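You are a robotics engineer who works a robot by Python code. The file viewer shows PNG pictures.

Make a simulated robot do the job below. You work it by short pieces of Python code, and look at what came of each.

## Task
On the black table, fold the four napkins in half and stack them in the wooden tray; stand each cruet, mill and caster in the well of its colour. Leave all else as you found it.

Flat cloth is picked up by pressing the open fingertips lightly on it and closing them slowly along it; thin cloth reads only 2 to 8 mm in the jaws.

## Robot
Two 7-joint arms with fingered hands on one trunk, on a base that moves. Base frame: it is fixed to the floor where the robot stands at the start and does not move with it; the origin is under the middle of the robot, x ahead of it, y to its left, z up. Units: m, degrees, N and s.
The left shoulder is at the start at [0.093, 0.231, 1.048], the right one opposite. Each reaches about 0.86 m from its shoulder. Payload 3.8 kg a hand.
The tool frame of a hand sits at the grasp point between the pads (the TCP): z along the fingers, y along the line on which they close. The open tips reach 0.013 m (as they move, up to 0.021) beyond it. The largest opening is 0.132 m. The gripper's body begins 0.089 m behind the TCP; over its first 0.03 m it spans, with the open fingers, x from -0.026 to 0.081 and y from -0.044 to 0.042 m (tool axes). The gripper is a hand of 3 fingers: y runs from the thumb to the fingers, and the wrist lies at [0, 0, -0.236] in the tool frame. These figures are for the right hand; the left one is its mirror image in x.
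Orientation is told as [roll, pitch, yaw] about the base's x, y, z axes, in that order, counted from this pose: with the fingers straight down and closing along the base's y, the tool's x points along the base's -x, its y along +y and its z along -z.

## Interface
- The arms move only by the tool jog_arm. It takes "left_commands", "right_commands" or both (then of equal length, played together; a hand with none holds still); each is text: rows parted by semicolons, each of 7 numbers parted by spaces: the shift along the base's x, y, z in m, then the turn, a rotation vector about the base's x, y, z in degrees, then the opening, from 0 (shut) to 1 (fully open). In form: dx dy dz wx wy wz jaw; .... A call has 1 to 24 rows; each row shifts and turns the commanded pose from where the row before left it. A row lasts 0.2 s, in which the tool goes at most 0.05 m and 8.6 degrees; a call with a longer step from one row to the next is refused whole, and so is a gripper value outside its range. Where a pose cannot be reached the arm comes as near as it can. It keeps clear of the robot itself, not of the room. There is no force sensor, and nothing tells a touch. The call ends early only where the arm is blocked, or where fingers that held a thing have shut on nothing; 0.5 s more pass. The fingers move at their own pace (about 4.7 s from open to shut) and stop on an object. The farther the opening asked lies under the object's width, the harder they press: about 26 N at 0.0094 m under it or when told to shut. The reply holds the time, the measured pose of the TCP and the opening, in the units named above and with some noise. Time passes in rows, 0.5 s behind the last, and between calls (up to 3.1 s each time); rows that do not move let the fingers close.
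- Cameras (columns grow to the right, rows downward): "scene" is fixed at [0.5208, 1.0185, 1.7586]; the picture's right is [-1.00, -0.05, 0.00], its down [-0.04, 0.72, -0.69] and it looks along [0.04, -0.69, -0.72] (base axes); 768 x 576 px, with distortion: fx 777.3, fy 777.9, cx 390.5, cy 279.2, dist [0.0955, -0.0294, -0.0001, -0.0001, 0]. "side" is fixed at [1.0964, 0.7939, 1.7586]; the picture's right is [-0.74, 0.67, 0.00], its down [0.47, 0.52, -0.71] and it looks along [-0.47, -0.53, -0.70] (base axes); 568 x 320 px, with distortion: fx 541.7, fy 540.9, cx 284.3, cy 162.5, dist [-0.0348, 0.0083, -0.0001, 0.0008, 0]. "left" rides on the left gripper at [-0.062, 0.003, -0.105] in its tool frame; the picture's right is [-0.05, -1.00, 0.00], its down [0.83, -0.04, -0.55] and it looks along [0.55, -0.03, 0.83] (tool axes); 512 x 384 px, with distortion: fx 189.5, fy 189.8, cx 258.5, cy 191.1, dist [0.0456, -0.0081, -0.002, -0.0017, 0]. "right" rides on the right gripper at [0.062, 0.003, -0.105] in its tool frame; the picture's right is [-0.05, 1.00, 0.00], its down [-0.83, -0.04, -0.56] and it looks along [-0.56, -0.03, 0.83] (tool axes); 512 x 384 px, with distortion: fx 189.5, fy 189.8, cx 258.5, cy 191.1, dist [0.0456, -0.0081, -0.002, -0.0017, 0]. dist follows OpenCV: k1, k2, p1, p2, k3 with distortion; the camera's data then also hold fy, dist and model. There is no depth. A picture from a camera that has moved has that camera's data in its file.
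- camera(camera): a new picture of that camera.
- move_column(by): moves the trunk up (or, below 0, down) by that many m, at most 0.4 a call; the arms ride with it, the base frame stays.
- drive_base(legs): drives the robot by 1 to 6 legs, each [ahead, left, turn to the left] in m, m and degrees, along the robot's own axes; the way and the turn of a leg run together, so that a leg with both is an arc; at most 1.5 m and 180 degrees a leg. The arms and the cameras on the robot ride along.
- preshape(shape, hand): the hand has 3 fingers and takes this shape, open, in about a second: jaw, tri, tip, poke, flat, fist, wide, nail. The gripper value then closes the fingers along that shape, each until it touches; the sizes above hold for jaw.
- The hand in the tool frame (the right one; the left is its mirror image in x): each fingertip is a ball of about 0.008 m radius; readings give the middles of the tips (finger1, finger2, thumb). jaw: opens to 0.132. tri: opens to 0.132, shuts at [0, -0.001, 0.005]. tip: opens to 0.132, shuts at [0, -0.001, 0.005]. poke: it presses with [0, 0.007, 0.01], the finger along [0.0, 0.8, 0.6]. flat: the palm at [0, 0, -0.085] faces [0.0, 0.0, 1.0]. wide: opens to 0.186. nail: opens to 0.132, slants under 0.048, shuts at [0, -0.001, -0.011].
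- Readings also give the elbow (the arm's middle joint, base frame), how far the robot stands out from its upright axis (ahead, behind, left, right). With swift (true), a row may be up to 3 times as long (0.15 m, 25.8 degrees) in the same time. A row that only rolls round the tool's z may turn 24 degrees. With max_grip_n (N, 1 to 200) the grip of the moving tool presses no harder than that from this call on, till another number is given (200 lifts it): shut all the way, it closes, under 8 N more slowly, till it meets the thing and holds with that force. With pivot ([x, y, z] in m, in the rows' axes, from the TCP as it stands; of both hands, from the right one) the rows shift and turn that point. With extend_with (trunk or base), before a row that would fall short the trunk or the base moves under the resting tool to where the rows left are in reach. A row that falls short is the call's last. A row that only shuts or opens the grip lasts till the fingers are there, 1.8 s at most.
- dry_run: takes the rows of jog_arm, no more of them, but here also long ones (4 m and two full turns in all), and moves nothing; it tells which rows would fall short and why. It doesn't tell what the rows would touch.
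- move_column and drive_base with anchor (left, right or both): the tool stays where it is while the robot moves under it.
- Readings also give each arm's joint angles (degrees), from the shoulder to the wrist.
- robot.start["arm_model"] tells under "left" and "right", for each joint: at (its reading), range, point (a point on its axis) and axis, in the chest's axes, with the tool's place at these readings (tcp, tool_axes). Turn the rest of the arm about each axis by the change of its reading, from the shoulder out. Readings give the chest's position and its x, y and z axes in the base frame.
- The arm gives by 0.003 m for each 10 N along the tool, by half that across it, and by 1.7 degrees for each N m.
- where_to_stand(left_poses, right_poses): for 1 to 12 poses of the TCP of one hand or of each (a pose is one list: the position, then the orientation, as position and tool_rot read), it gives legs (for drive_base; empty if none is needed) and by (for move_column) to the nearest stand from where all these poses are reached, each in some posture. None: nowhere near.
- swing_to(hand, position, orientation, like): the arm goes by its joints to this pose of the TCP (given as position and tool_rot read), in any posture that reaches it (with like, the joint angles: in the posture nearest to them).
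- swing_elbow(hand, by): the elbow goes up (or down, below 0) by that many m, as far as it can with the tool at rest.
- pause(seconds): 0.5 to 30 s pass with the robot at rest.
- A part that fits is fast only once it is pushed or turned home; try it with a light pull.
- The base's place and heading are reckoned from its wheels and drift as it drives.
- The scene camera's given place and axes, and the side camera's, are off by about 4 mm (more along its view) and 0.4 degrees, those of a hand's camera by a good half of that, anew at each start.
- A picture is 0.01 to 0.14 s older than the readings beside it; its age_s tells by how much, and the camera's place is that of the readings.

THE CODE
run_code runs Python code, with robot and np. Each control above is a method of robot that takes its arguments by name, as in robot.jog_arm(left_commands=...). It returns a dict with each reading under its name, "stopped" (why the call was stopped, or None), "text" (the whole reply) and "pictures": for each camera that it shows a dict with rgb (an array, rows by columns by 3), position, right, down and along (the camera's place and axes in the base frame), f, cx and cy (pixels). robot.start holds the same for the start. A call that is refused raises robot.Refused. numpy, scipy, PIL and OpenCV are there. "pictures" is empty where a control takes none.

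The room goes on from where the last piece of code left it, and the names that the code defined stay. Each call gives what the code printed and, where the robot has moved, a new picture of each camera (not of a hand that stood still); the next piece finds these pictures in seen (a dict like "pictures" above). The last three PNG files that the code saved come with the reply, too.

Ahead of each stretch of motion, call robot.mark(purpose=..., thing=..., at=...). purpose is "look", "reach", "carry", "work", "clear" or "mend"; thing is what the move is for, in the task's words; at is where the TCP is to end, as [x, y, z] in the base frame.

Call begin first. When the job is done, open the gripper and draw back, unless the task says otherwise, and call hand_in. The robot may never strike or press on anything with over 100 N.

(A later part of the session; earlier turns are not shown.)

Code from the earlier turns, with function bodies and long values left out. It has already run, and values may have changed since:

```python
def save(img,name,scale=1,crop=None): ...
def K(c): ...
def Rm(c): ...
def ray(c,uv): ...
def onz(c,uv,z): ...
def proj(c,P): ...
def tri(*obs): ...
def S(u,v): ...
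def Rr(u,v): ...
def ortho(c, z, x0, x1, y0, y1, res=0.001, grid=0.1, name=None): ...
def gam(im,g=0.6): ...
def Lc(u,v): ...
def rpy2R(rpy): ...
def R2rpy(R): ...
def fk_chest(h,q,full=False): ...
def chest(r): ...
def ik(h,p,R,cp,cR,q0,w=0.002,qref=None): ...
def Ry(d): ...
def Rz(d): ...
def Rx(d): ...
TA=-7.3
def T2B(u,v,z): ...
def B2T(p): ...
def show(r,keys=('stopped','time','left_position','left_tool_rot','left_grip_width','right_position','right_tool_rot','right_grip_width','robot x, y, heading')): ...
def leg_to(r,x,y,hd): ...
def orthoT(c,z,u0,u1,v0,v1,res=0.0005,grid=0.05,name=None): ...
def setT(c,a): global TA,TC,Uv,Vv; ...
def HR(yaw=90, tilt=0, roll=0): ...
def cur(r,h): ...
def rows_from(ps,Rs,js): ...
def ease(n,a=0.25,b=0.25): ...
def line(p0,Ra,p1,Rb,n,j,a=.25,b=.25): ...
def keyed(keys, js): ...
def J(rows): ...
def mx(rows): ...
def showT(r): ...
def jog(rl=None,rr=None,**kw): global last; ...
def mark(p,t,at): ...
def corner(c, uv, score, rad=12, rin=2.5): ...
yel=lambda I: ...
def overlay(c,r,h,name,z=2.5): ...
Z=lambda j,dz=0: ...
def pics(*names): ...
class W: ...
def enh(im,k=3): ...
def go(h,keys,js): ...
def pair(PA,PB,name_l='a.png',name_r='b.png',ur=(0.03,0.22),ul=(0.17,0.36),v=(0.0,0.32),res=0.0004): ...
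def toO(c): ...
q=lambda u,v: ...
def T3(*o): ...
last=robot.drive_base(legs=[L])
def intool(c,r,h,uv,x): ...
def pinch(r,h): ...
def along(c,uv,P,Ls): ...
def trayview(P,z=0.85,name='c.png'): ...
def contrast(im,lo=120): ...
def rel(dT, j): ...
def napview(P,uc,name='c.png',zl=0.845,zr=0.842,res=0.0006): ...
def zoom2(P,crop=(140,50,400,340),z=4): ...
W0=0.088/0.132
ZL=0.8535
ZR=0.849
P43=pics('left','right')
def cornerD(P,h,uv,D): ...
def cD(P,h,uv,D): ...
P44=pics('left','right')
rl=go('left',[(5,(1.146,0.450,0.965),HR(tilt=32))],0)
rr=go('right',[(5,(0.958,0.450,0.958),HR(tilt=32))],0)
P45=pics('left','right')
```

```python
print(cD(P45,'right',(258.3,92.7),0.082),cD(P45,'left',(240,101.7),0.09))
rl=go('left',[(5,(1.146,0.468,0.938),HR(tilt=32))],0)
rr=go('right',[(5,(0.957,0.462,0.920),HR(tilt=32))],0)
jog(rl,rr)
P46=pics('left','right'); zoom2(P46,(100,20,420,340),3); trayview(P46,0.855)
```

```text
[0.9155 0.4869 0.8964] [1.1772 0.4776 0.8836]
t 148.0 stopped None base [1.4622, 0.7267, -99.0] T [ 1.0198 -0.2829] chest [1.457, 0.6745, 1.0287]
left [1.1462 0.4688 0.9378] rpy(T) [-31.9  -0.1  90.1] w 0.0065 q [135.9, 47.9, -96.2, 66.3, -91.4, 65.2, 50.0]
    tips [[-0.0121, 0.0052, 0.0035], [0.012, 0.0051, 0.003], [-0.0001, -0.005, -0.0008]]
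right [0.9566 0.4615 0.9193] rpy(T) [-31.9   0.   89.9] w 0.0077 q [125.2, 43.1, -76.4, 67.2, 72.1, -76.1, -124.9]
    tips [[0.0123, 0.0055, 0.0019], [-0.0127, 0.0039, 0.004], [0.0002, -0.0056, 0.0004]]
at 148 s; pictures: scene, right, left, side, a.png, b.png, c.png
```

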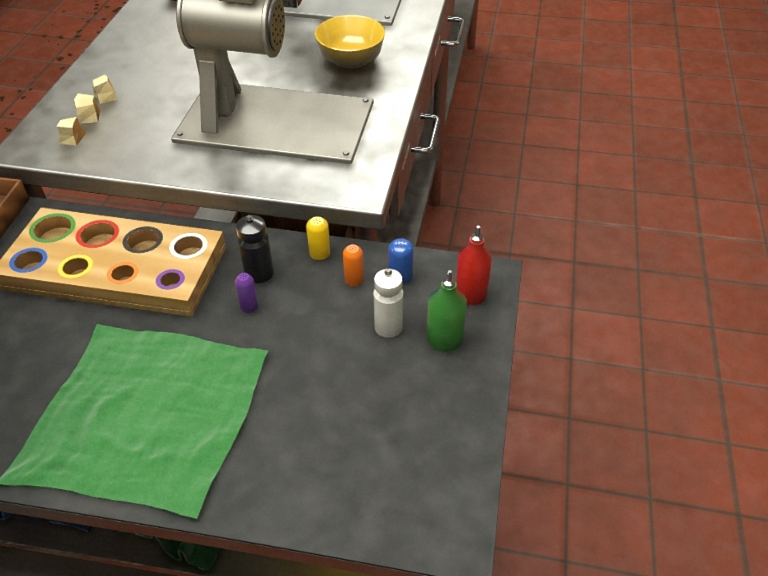

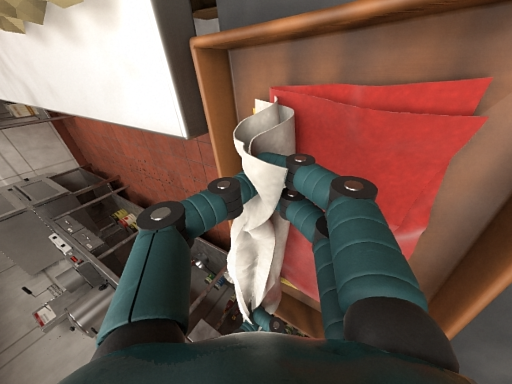

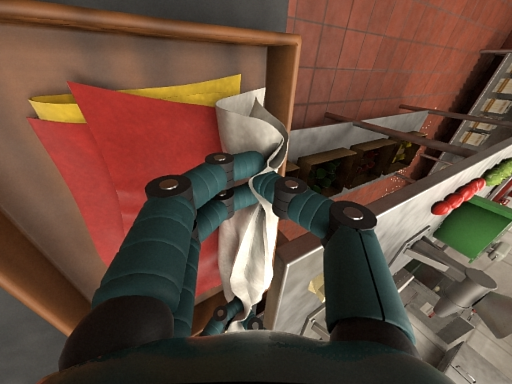

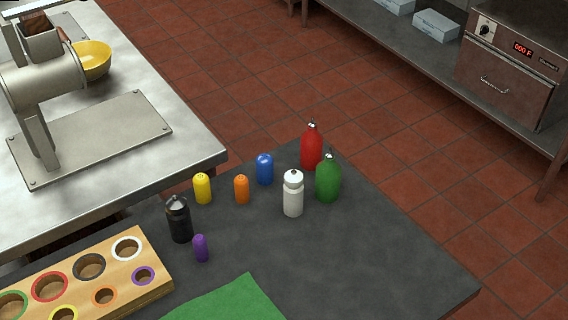

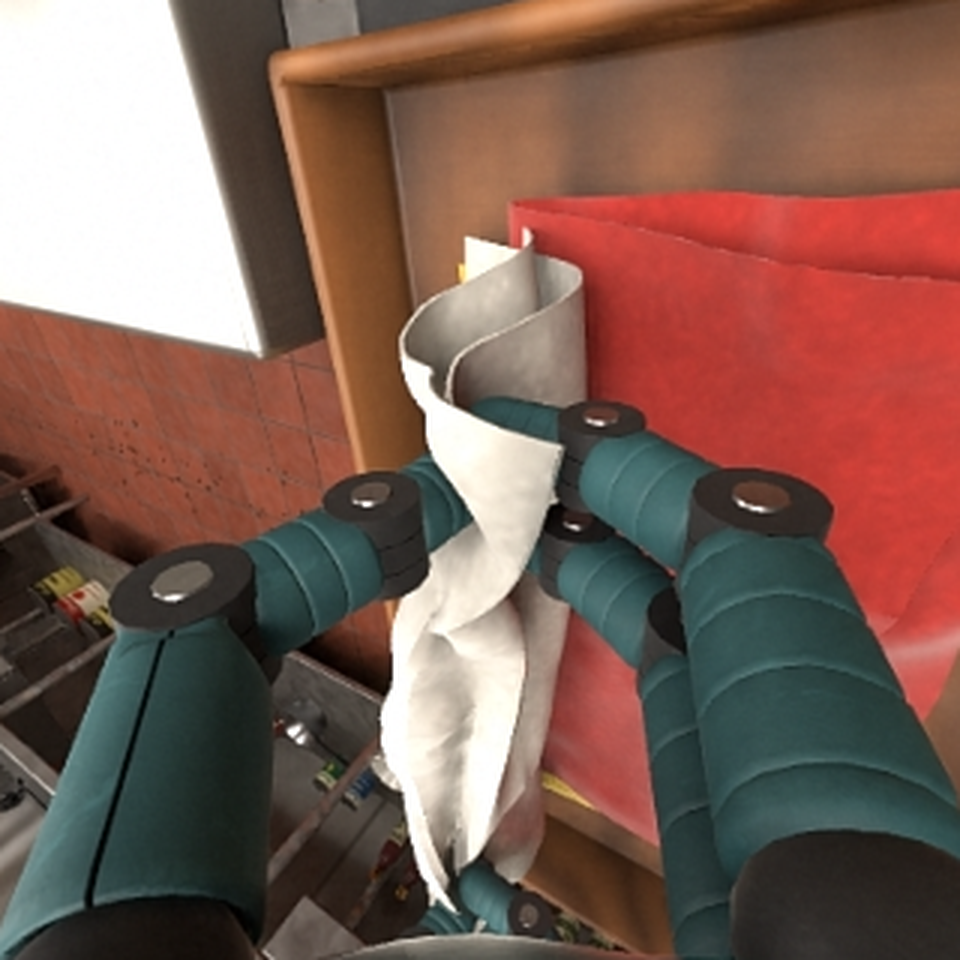

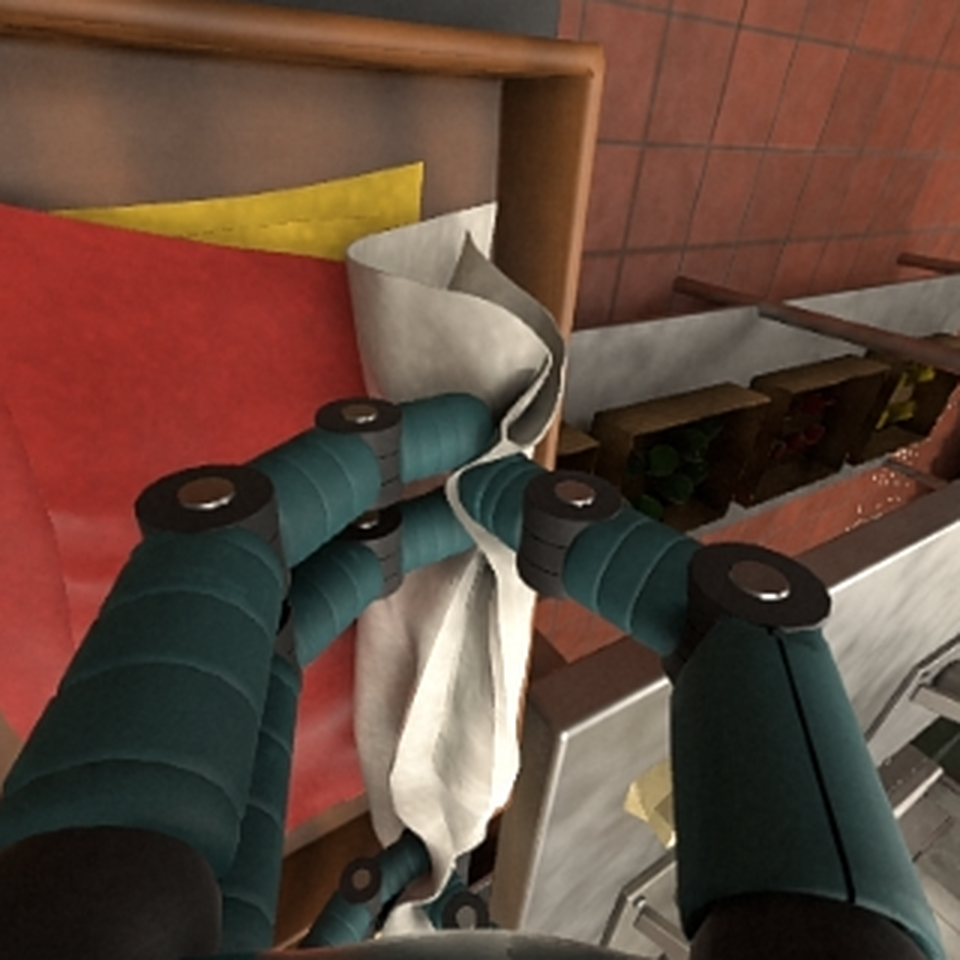

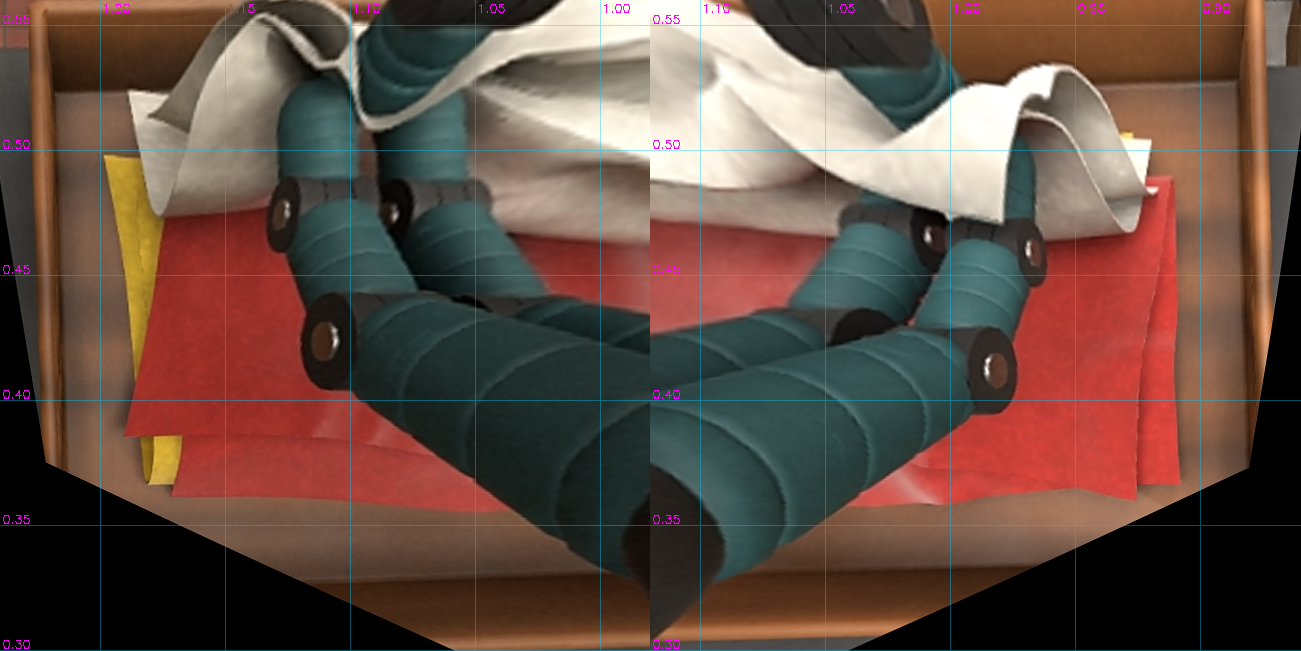

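```python
rl=go('left',[(3,(1.146,0.447,0.923),HR(tilt=31)),(7,(1.146,0.424,0.892),HR(tilt=28))],0)
rr=go('right',[(3,(0.957,0.438,0.912),HR(tilt=31)),(7,(0.957,0.413,0.886),HR(tilt=28))],0)
jog(rl,rr)
P47=pics('left','right'); zoom2(P47,(100,20,420,340),3); trayview(P47,0.858)
```

```text
t 150.0 stopped None base [1.4622, 0.7267, -99.0] T [ 1.0198 -0.2829] chest [1.457, 0.6745, 1.0279]
left [1.146  0.4235 0.8922] rpy(T) [-28.3   0.1  90.1] w 0.0062 q [134.3, 52.6, -97.5, 79.6, -93.4, 64.8, 58.5]
    tips [[-0.0121, 0.0052, 0.0035], [0.012, 0.0051, 0.003], [-0.0001, -0.0042, 0.0]]
right [0.9577 0.4133 0.8872] rpy(T) [-28.3   0.1  89.9] w 0.0077 q [123.5, 47.5, -78.2, 80.0, 73.5, -77.9, -116.8]
    tips [[0.0123, 0.0055, 0.0019], [-0.0127, 0.0039, 0.004], [0.0002, -0.0056, 0.0004]]
at 150 s; pictures: scene, right, left, side, a.png, b.png, c.png
```

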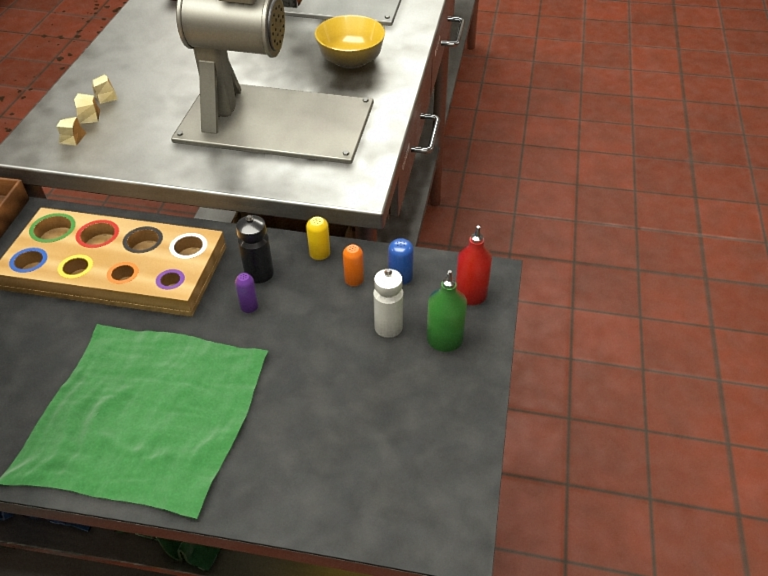

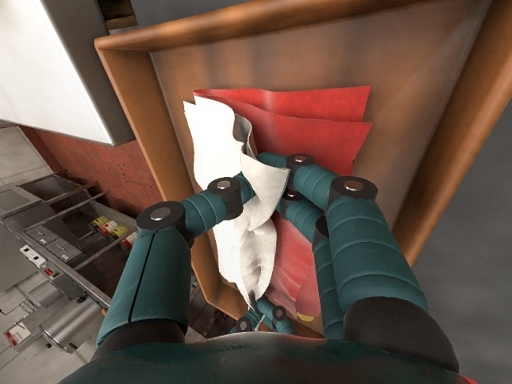

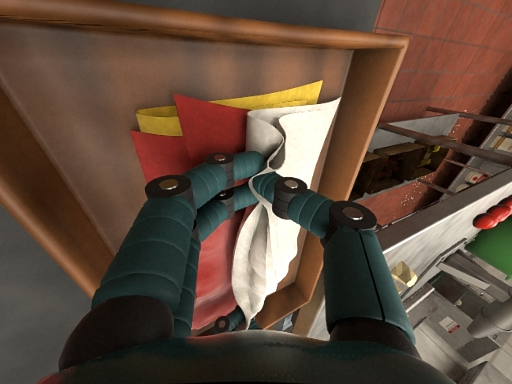

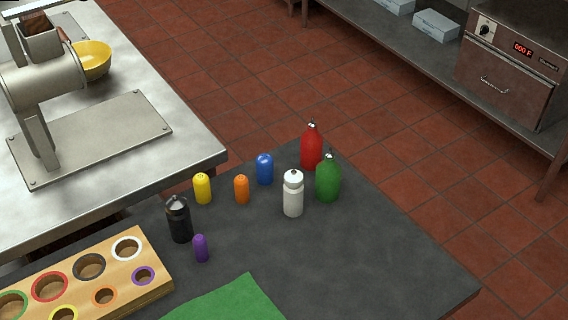

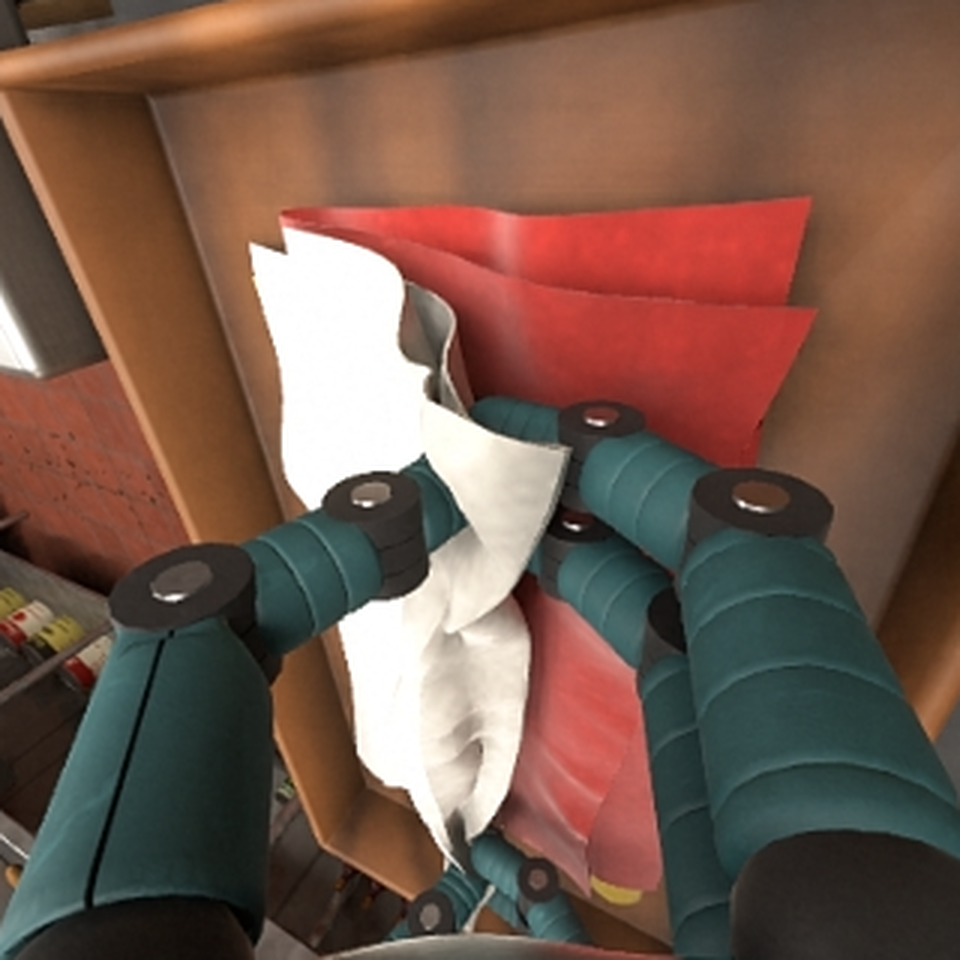

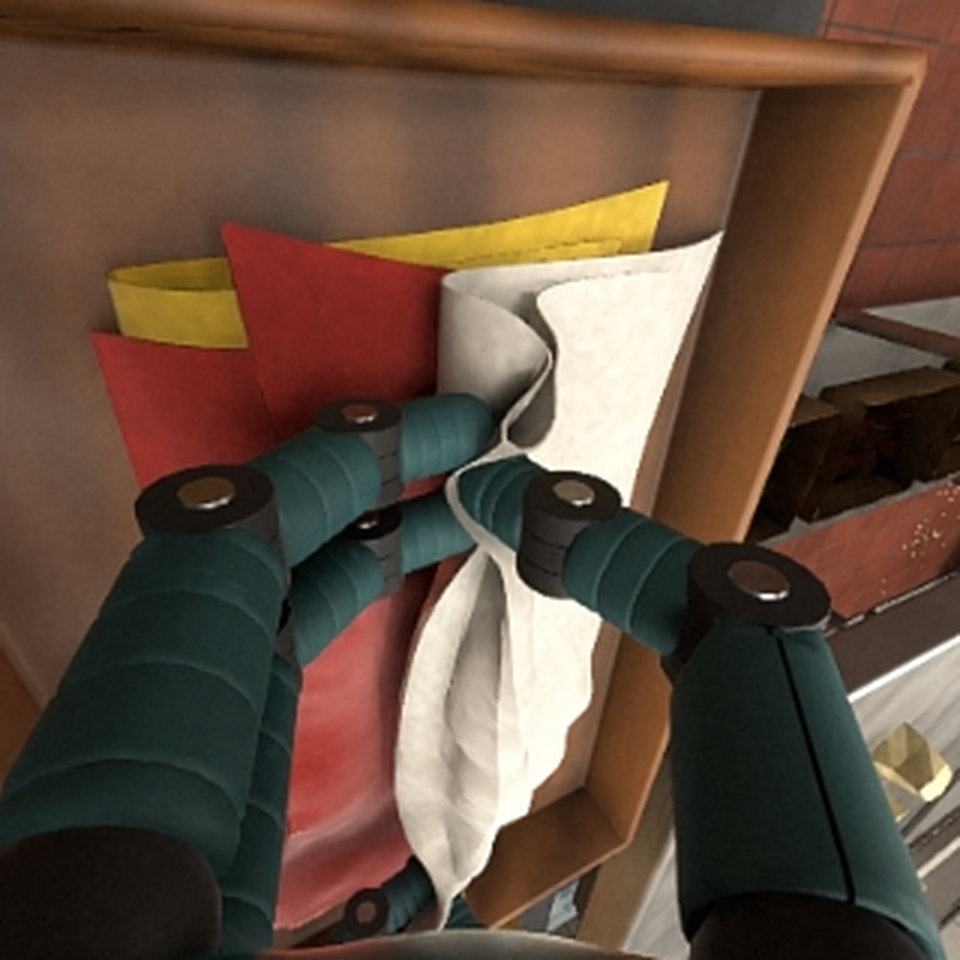

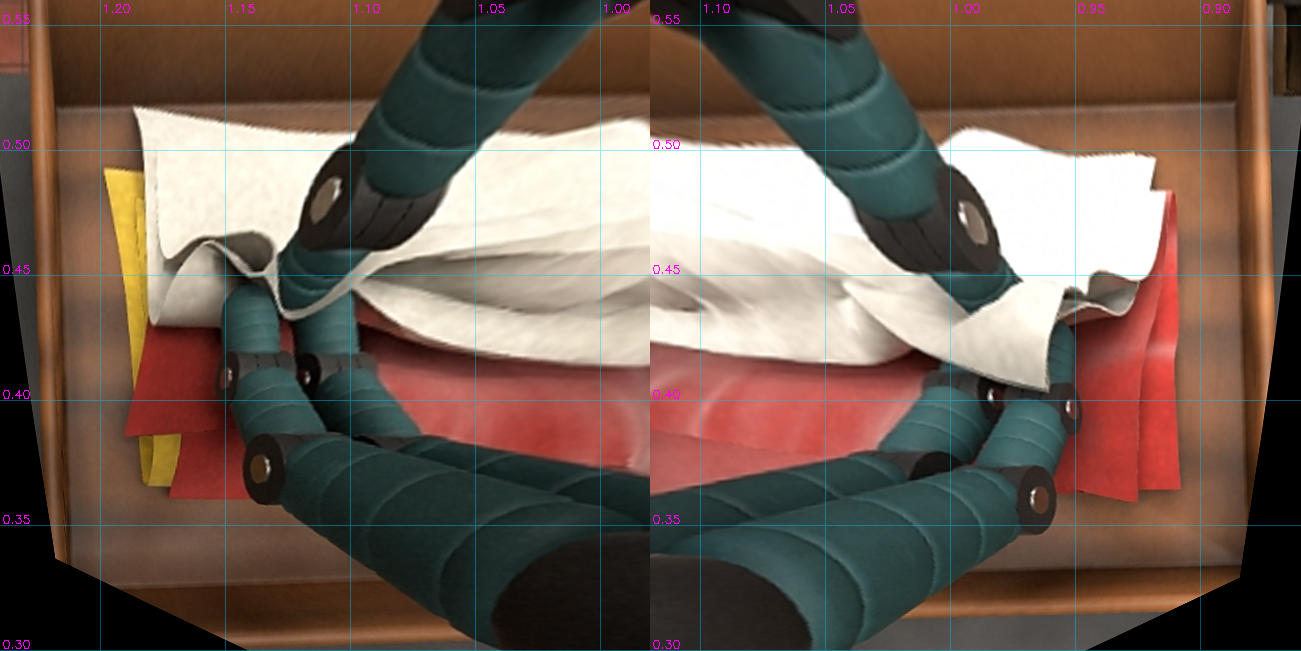

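```python
j=0.036/0.132
rl=go('left',[(3,(1.146,0.408,0.890),HR(tilt=26))],0)+[Z(j)]
rr=go('right',[(3,(0.957,0.403,0.885),HR(tilt=26))],0)+[Z(j)]
jog(rl,rr)
mark('clear','white napkin',T2B(1.146,0.39,0.96))
rl=go('left',[(3,(1.146,0.390,0.895),HR(tilt=22)),(7,(1.146,0.385,0.955),HR(tilt=12))],j)
rr=go('right',[(3,(0.957,0.384,0.890),HR(tilt=22)),(7,(0.957,0.380,0.950),HR(tilt=12))],j)
jog(rl,rr)
P48=pics('left','right'); zoom2(P48,(100,20,420,340),3); trayview(P48,0.86)
```

```text
t 151.5 stopped None base [1.4622, 0.7267, -99.0] T [ 1.0198 -0.2829] chest [1.4569, 0.6747, 1.0294]
left [1.1458 0.4078 0.8899] rpy(T) [-25.9   0.1  90. ] w 0.037 q [135.1, 53.3, -98.6, 81.7, -91.0, 65.7, 58.9]
    tips [[-0.0119, 0.0262, 0.0047], [0.0118, 0.0263, 0.0058], [-0.0002, -0.0286, 0.0041]]
right [0.9563 0.4029 0.8847] rpy(T) [-26.    0.2  89.9] w 0.0358 q [123.2, 47.8, -77.8, 80.7, 75.4, -79.3, -117.0]
    tips [[0.0124, 0.0262, 0.0055], [-0.0114, 0.0257, 0.006], [0.0, -0.0277, 0.0039]]
t 153.6 stopped None base [1.4622, 0.7267, -99.0] T [ 1.0198 -0.2829] chest [1.4569, 0.6747, 1.0293]
left [1.1465 0.3848 0.9554] rpy(T) [-11.8  -0.2  89.5] w 0.0367 q [139.1, 48.5, -93.4, 64.9, -75.0, 84.5, 43.6]
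    tips [[-0.0119, 0.0262, 0.0047], [0.0118, 0.0263, 0.0058], [0.0008, -0.0276, 0.0038]]
right [0.9578 0.3796 0.95  ] rpy(T) [-11.8  -0.3  90.2] w 0.0358 q [129.5, 42.9, -72.7, 64.3, 89.8, -94.4, -129.2]
    tips [[0.0124, 0.0262, 0.0055], [-0.0118, 0.0259, 0.0048], [-0.0001, -0.0268, 0.0039]]
at 154 s; pictures: scene, right, left, side, a.png, b.png, c.png
```

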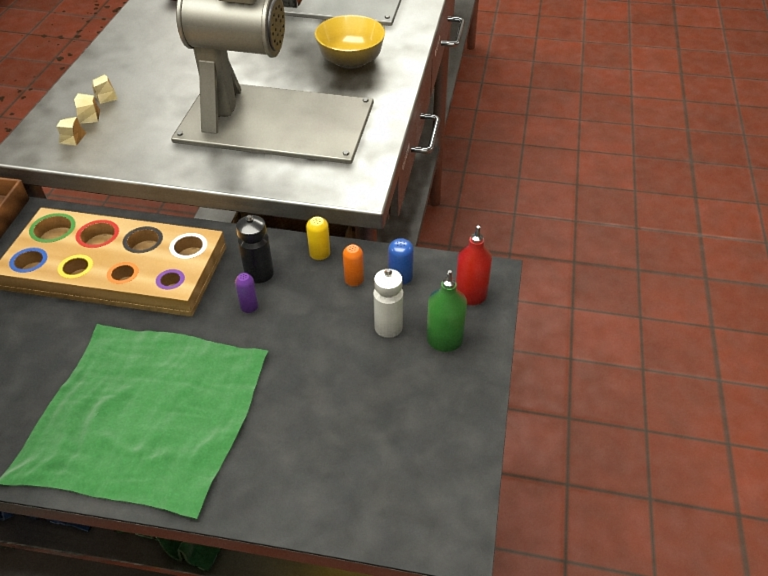

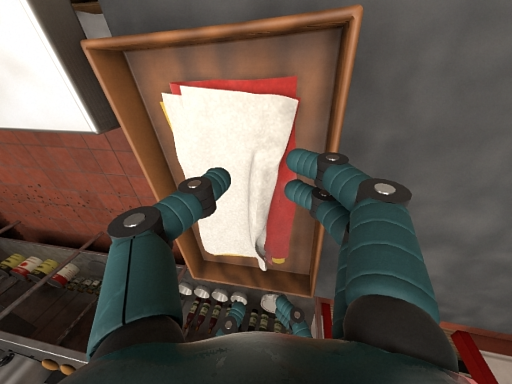

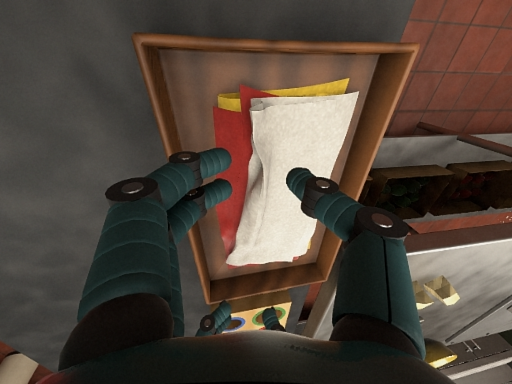

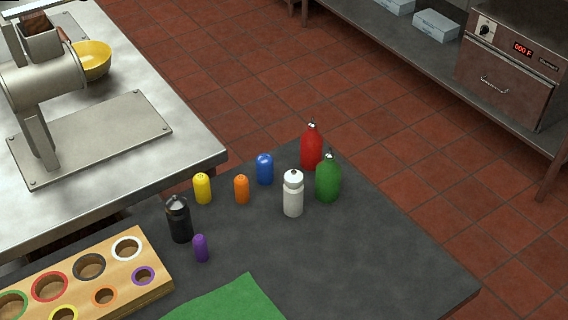

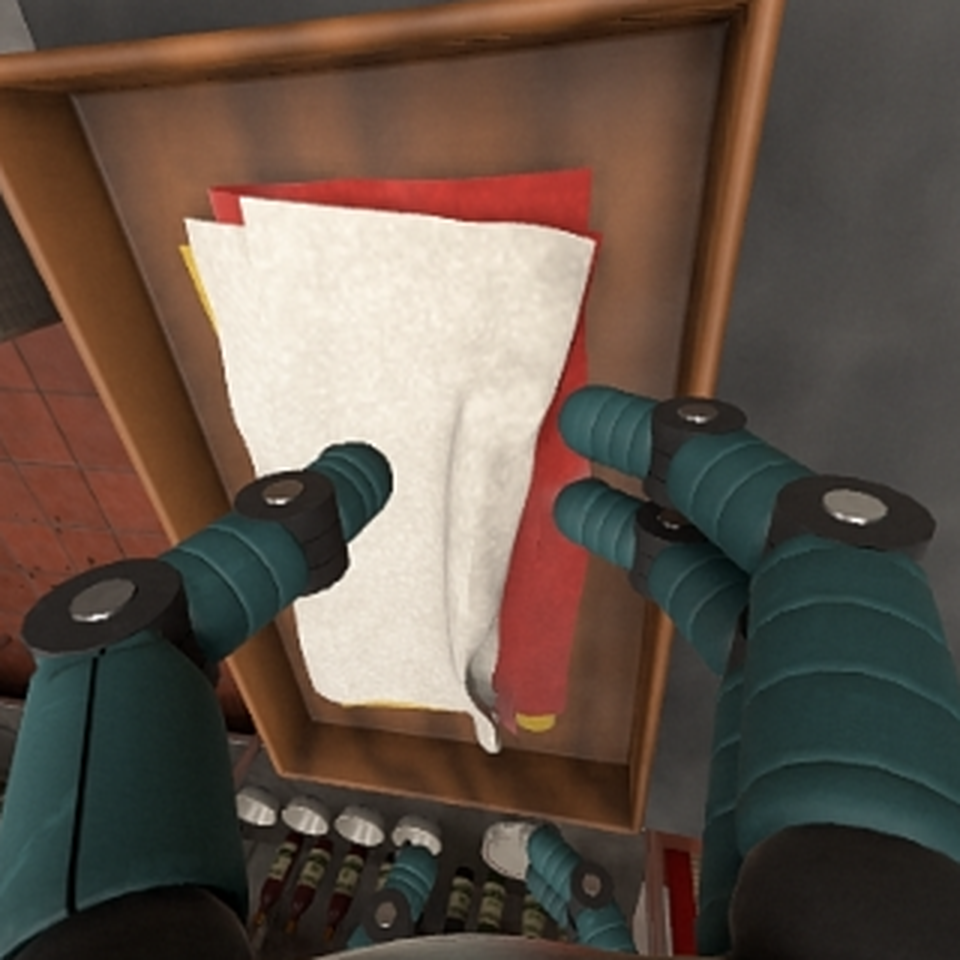

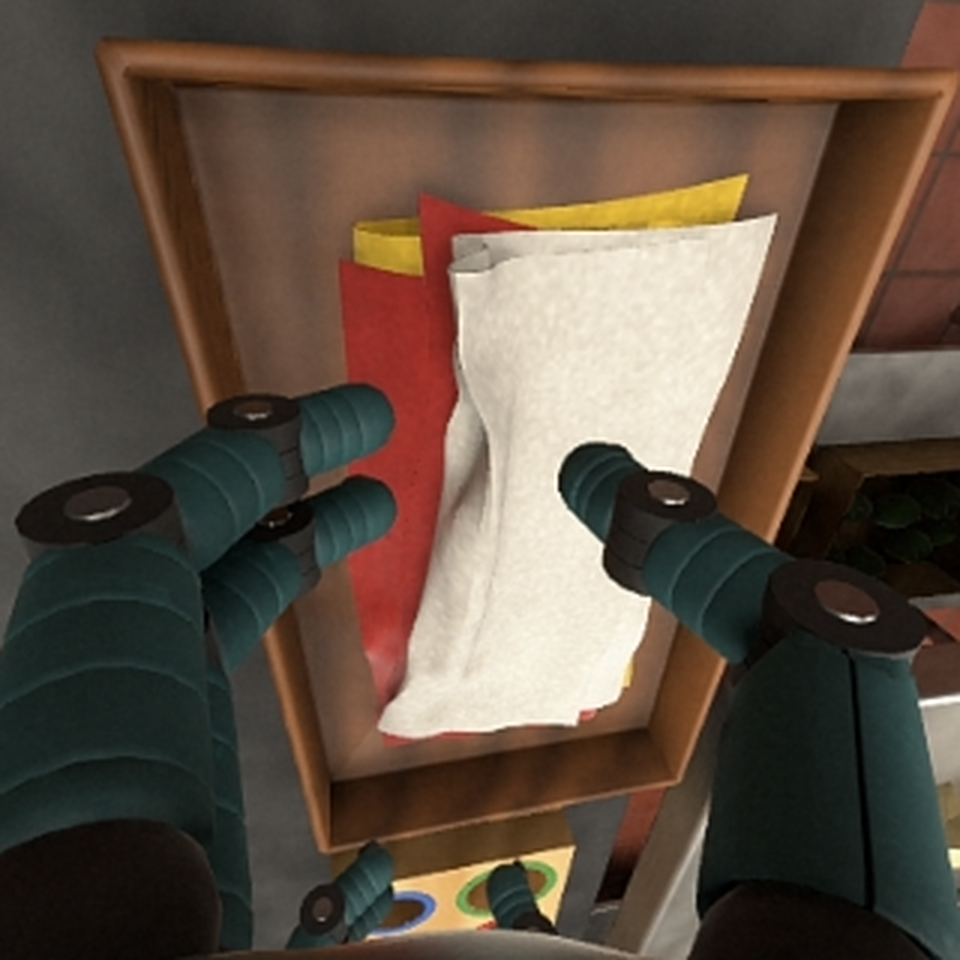

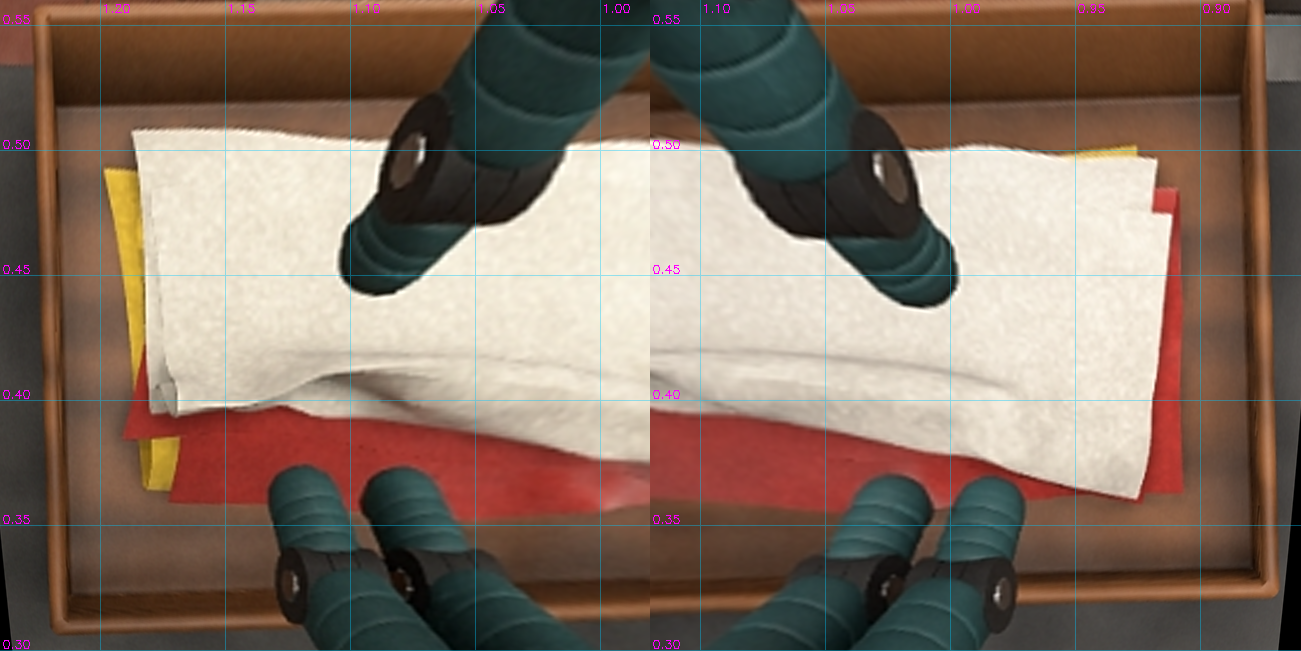

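```python
P49=pics('left','right')
print(T3((P49['left'],(250.7,109.3)),(P49['right'],(263.3,270.7))))
save(P49['left']['rgb'],'a.png',8,(210,80,330,200));save(P49['right']['rgb'],'b.png',8,(200,170,320,290))
```

```text
(array([1.1727, 0.3956, 0.8739]), np.float64(0.0027))
at 154 s; pictures: a.png, b.png
```

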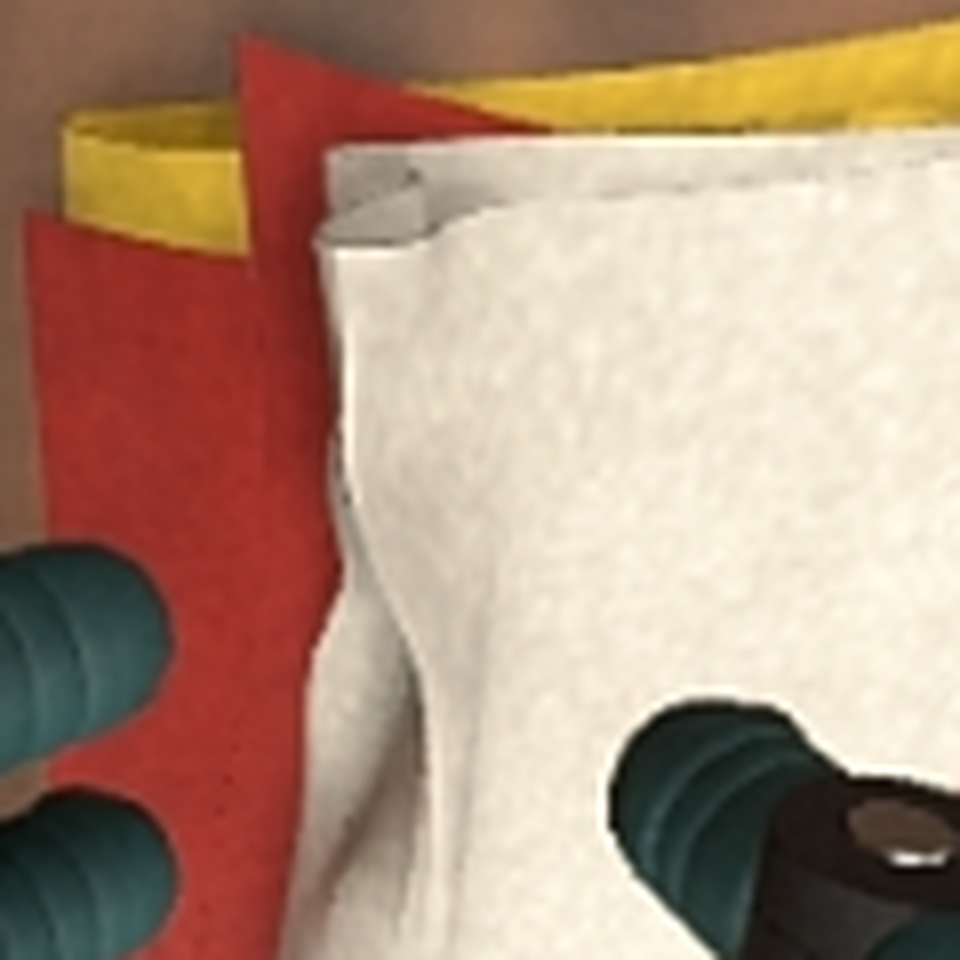

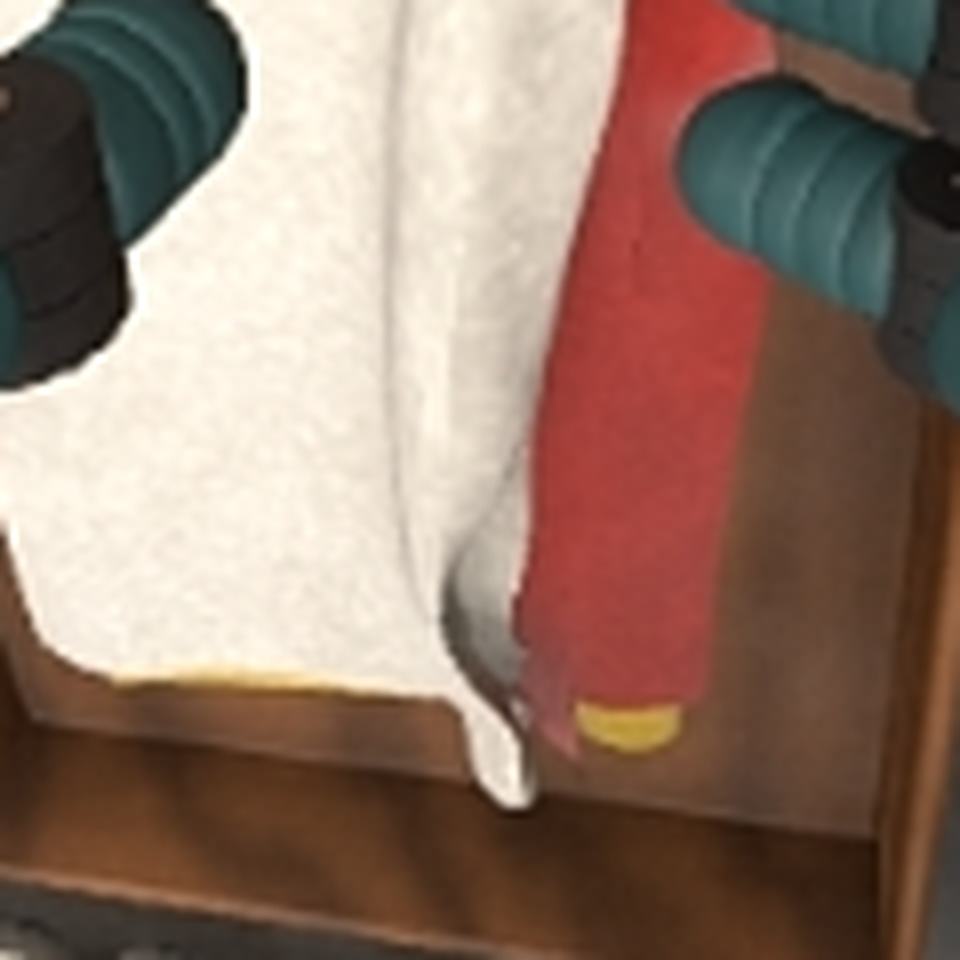

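```python
rl=go('left',[(4,(1.09,0.31,0.975),HR(tilt=6)),(12,(0.890,0.155,0.925),HR())],list(np.linspace(0.33,W0,6))+[W0]*6)
rr=go('right',[(4,(0.90,0.31,0.975),HR(tilt=6)),(12,(0.694,0.155,0.922),HR())],list(np.linspace(0.33,W0,6))+[W0]*6)
print(mx(rl),mx(rr))
mark('reach','green napkin',T2B(0.59,0.155,0.925))
jog(rl,rr)
tgt=T2B(0.72,-0.283,0); L=leg_to(last,tgt[0],tgt[1],TA-90); print(L)
last=robot.drive_base(legs=[L]); showT(last)
P50=pics('left','right','scene','side'); napview(P50,0.49)
```

```text
(12, np.float64(0.0431), np.float64(1.94)) (12, np.float64(0.0441), np.float64(1.93))
t 156.5 stopped None base [1.4622, 0.7267, -99.0] T [ 1.0198 -0.2829] chest [1.4569, 0.6746, 1.0295]
left [0.8893 0.1554 0.9246] rpy(T) [ 0.   0.  90.3] w 0.0874 q [146.8, 22.9, -88.4, 79.0, -62.5, 84.0, 84.0]
    tips [[-0.0112, 0.0516, 0.0047], [0.0118, 0.0508, 0.0064], [0.0, -0.0532, 0.0036]]
right [0.6942 0.1554 0.9217] rpy(T) [ 0.  -0.1 90.2] w 0.0862 q [114.0, 101.1, -66.1, 118.0, 109.2, -95.8, -133.6]
    tips [[0.0119, 0.052, 0.0052], [-0.0116, 0.0523, 0.0062], [-0.0001, -0.053, 0.0043]]
[-0.0022, -0.2998, -0.8]
t 159.8 stopped None base [1.1703, 0.7747, -100.4] T [ 0.724  -0.2805] chest [1.1623, 0.7256, 1.0294]
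left [0.5829 0.1527 0.9246] rpy(T) [ 0.   0.1 89.1] w 0.0874 q [146.8, 23.0, -88.4, 79.2, -62.5, 84.0, 84.0]
    tips [[-0.0112, 0.0516, 0.0047], [0.0118, 0.0508, 0.0064], [0.0, -0.0532, 0.0036]]
right [0.3874 0.149  0.9218] rpy(T) [ 0.  -0.1 89.1] w 0.0862 q [114.0, 101.2, -66.1, 118.0, 109.2, -95.8, -133.5]
    tips [[0.0119, 0.052, 0.0052], [-0.0116, 0.0523, 0.0062], [-0.0001, -0.053, 0.0043]]
at 160 s; pictures: scene, right, left, side, c.png
```

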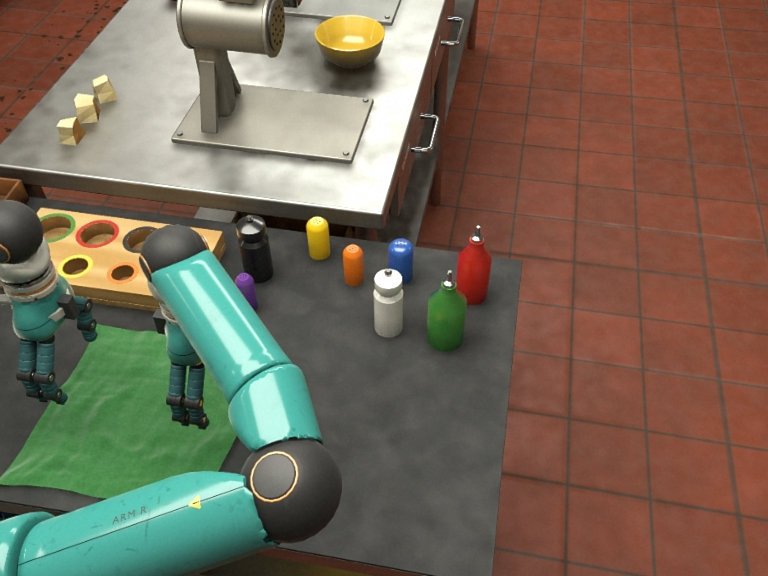

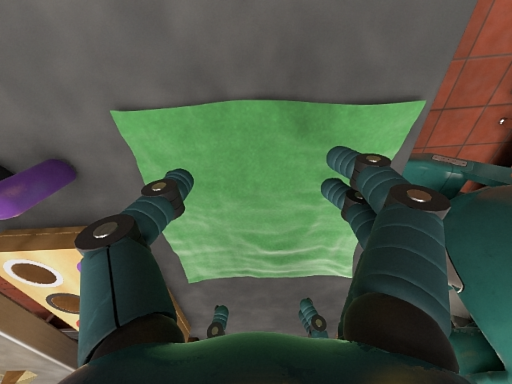

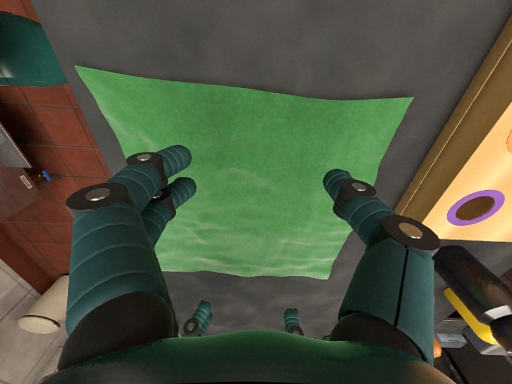

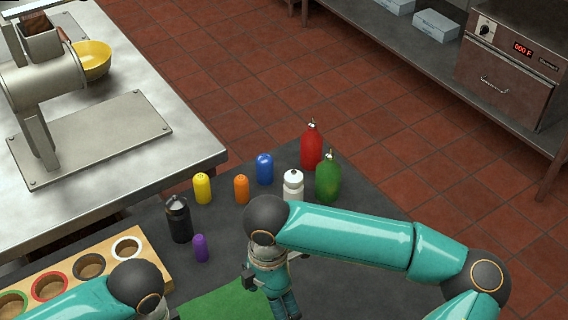

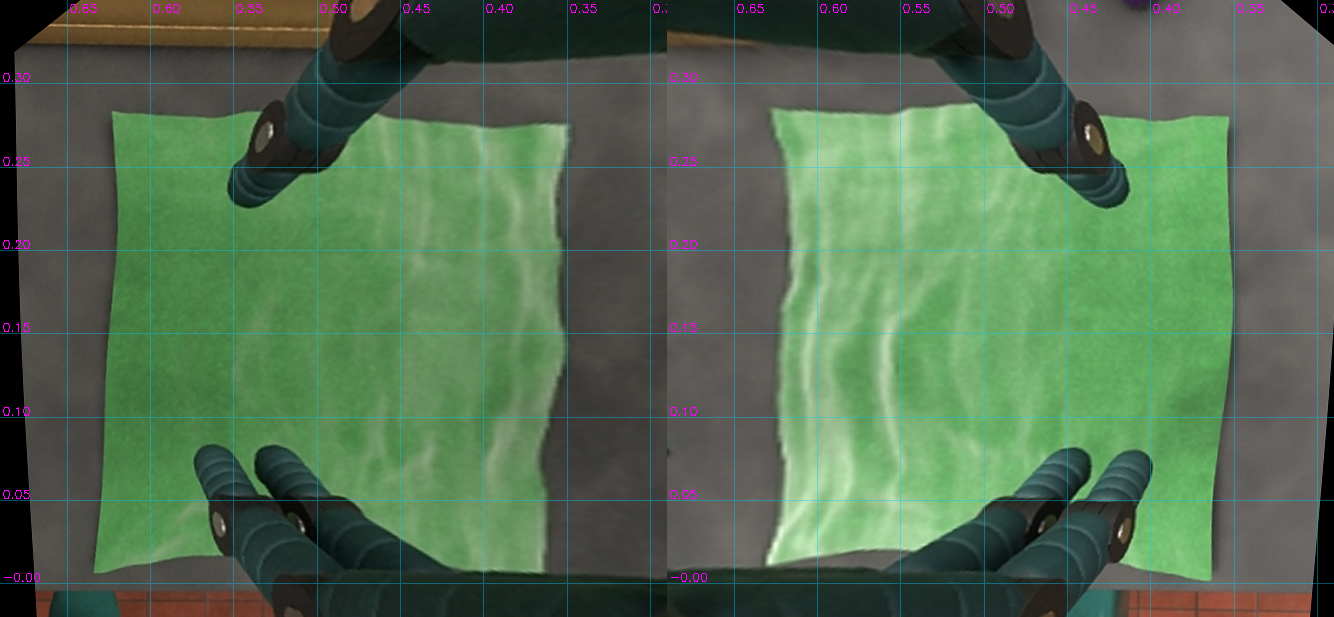

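```python
pl=T2B(0.588,0.148,ZL);pr=T2B(0.389,0.143,ZR-0.0005)
mark('reach','green napkin',pl)
a=cur(last,'left');b=cur(last,'right')
jog(line(a[0],a[1],pl,HR(),7,W0,a=.2,b=.7),line(b[0],b[1],pr,HR(),7,W0,a=.2,b=.7))
lag=(B2T(last['left_position'])[2]-ZL,B2T(last['right_position'])[2]-ZR+0.0005);print(lag)
if min(lag)>0.0015:
    mark('work','green napkin',pl)
    jog([Z(0)]*3,[Z(0)]*3)
P51=pics('left','right'); napview(P51,0.49)
```

```text
t 161.6 stopped None base [1.17, 0.7748, -100.4] T [ 0.7237 -0.2805] chest [1.1619, 0.726, 1.0296]
left [0.5873 0.1478 0.8566] rpy(T) [ 0.1  0.2 89.7] w 0.0871 q [141.5, 22.5, -92.0, 84.7, -67.5, 77.0, 88.0]
    tips [[-0.0112, 0.0516, 0.0047], [0.012, 0.0518, 0.0052], [0.0, -0.0532, 0.0036]]
right [0.3878 0.1435 0.8521] rpy(T) [ 0.3 -0.1 89.8] w 0.0871 q [105.5, 101.6, -69.4, 122.6, 103.0, -85.6, -133.3]
    tips [[0.0119, 0.052, 0.0052], [-0.0123, 0.0513, 0.0049], [-0.0001, -0.053, 0.0043]]
(np.float64(0.0030999999999999917), np.float64(0.0035999999999999917))
t 165.3 stopped None base [1.17, 0.7748, -100.4] T [ 0.7237 -0.2805] chest [1.1618, 0.726, 1.0295]
left [0.5872 0.1476 0.8545] rpy(T) [-0.2  0.1 90.1] w 0.0149 q [141.5, 22.4, -92.3, 85.1, -67.8, 76.7, 88.8]
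    tips [[-0.0114, 0.0069, 0.0019], [0.0127, 0.0061, 0.0014], [-0.0002, -0.0074, -0.0025]]
right [0.3882 0.1426 0.8511] rpy(T) [-0.1 -0.2 89.7] w 0.0089 q [105.3, 101.9, -69.4, 123.1, 102.7, -85.0, -133.0]
    tips [[0.0117, 0.007, 0.0033], [-0.0116, 0.0077, 0.0035], [0.0002, -0.004, -0.0009]]
at 165 s; pictures: scene, right, left, side, c.png
```

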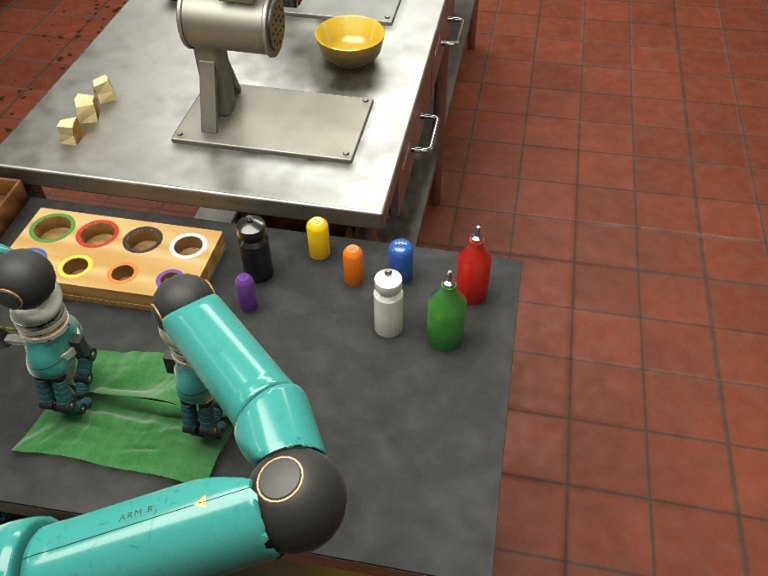

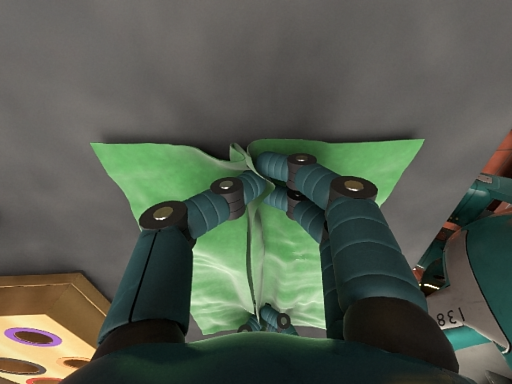

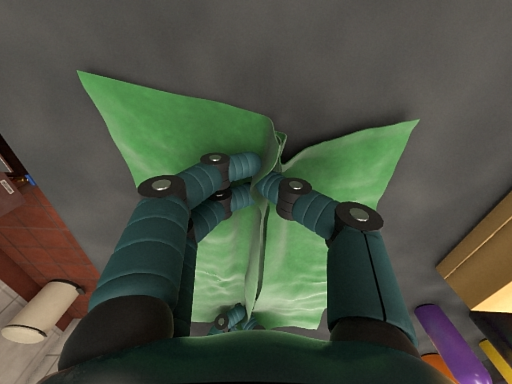

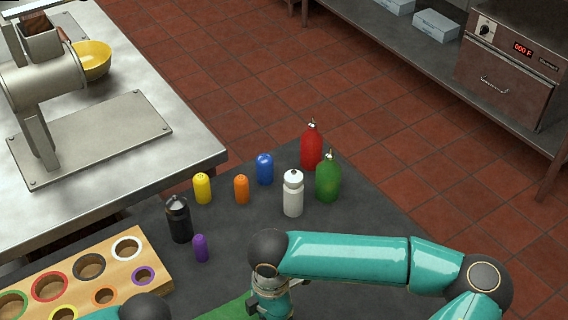

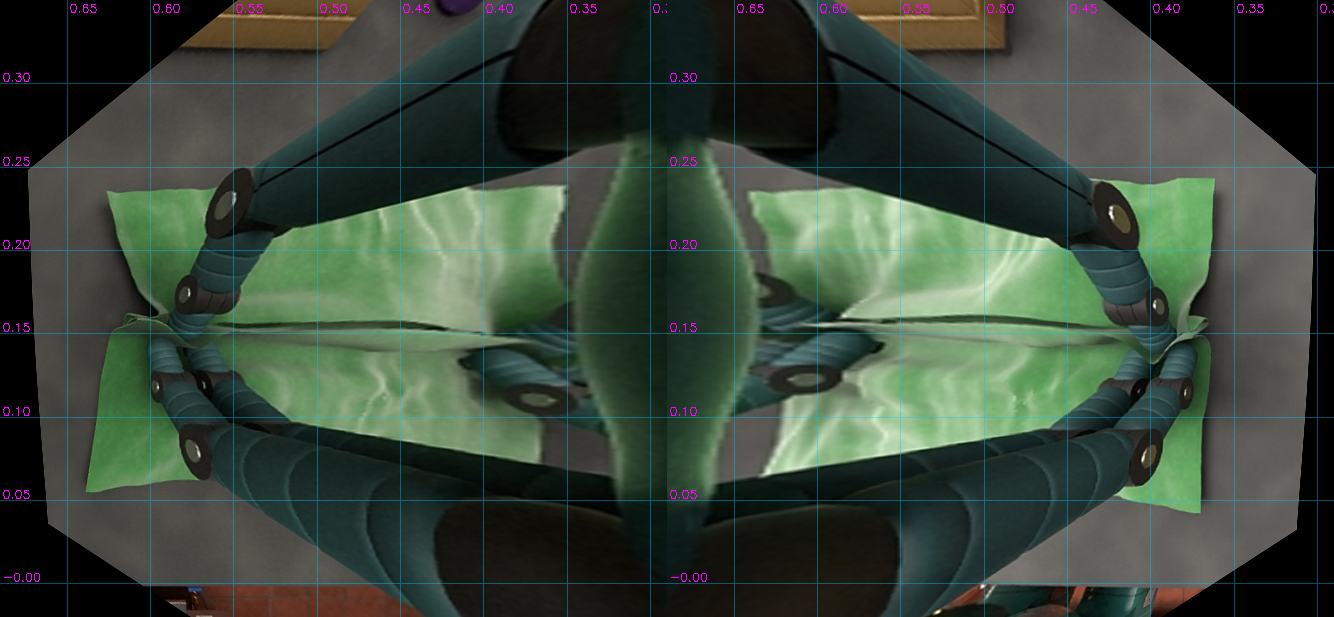

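```python
save(P51['left']['rgb'],'a.png',5,(190,100,340,335));save(P51['right']['rgb'],'b.png',5,(180,100,330,335))
save(P51['scene']['rgb'],'c.png',4,(0,330,260,500))
```

```text
Traceback (most recent call last):
  File "code83", line 2, in <module>
    save(P51['scene']['rgb'],'c.png',4,(0,330,260,500))
         ~~~^^^^^^^^^
KeyError: 'scene'
at 165 s; pictures: a.png, b.png
```

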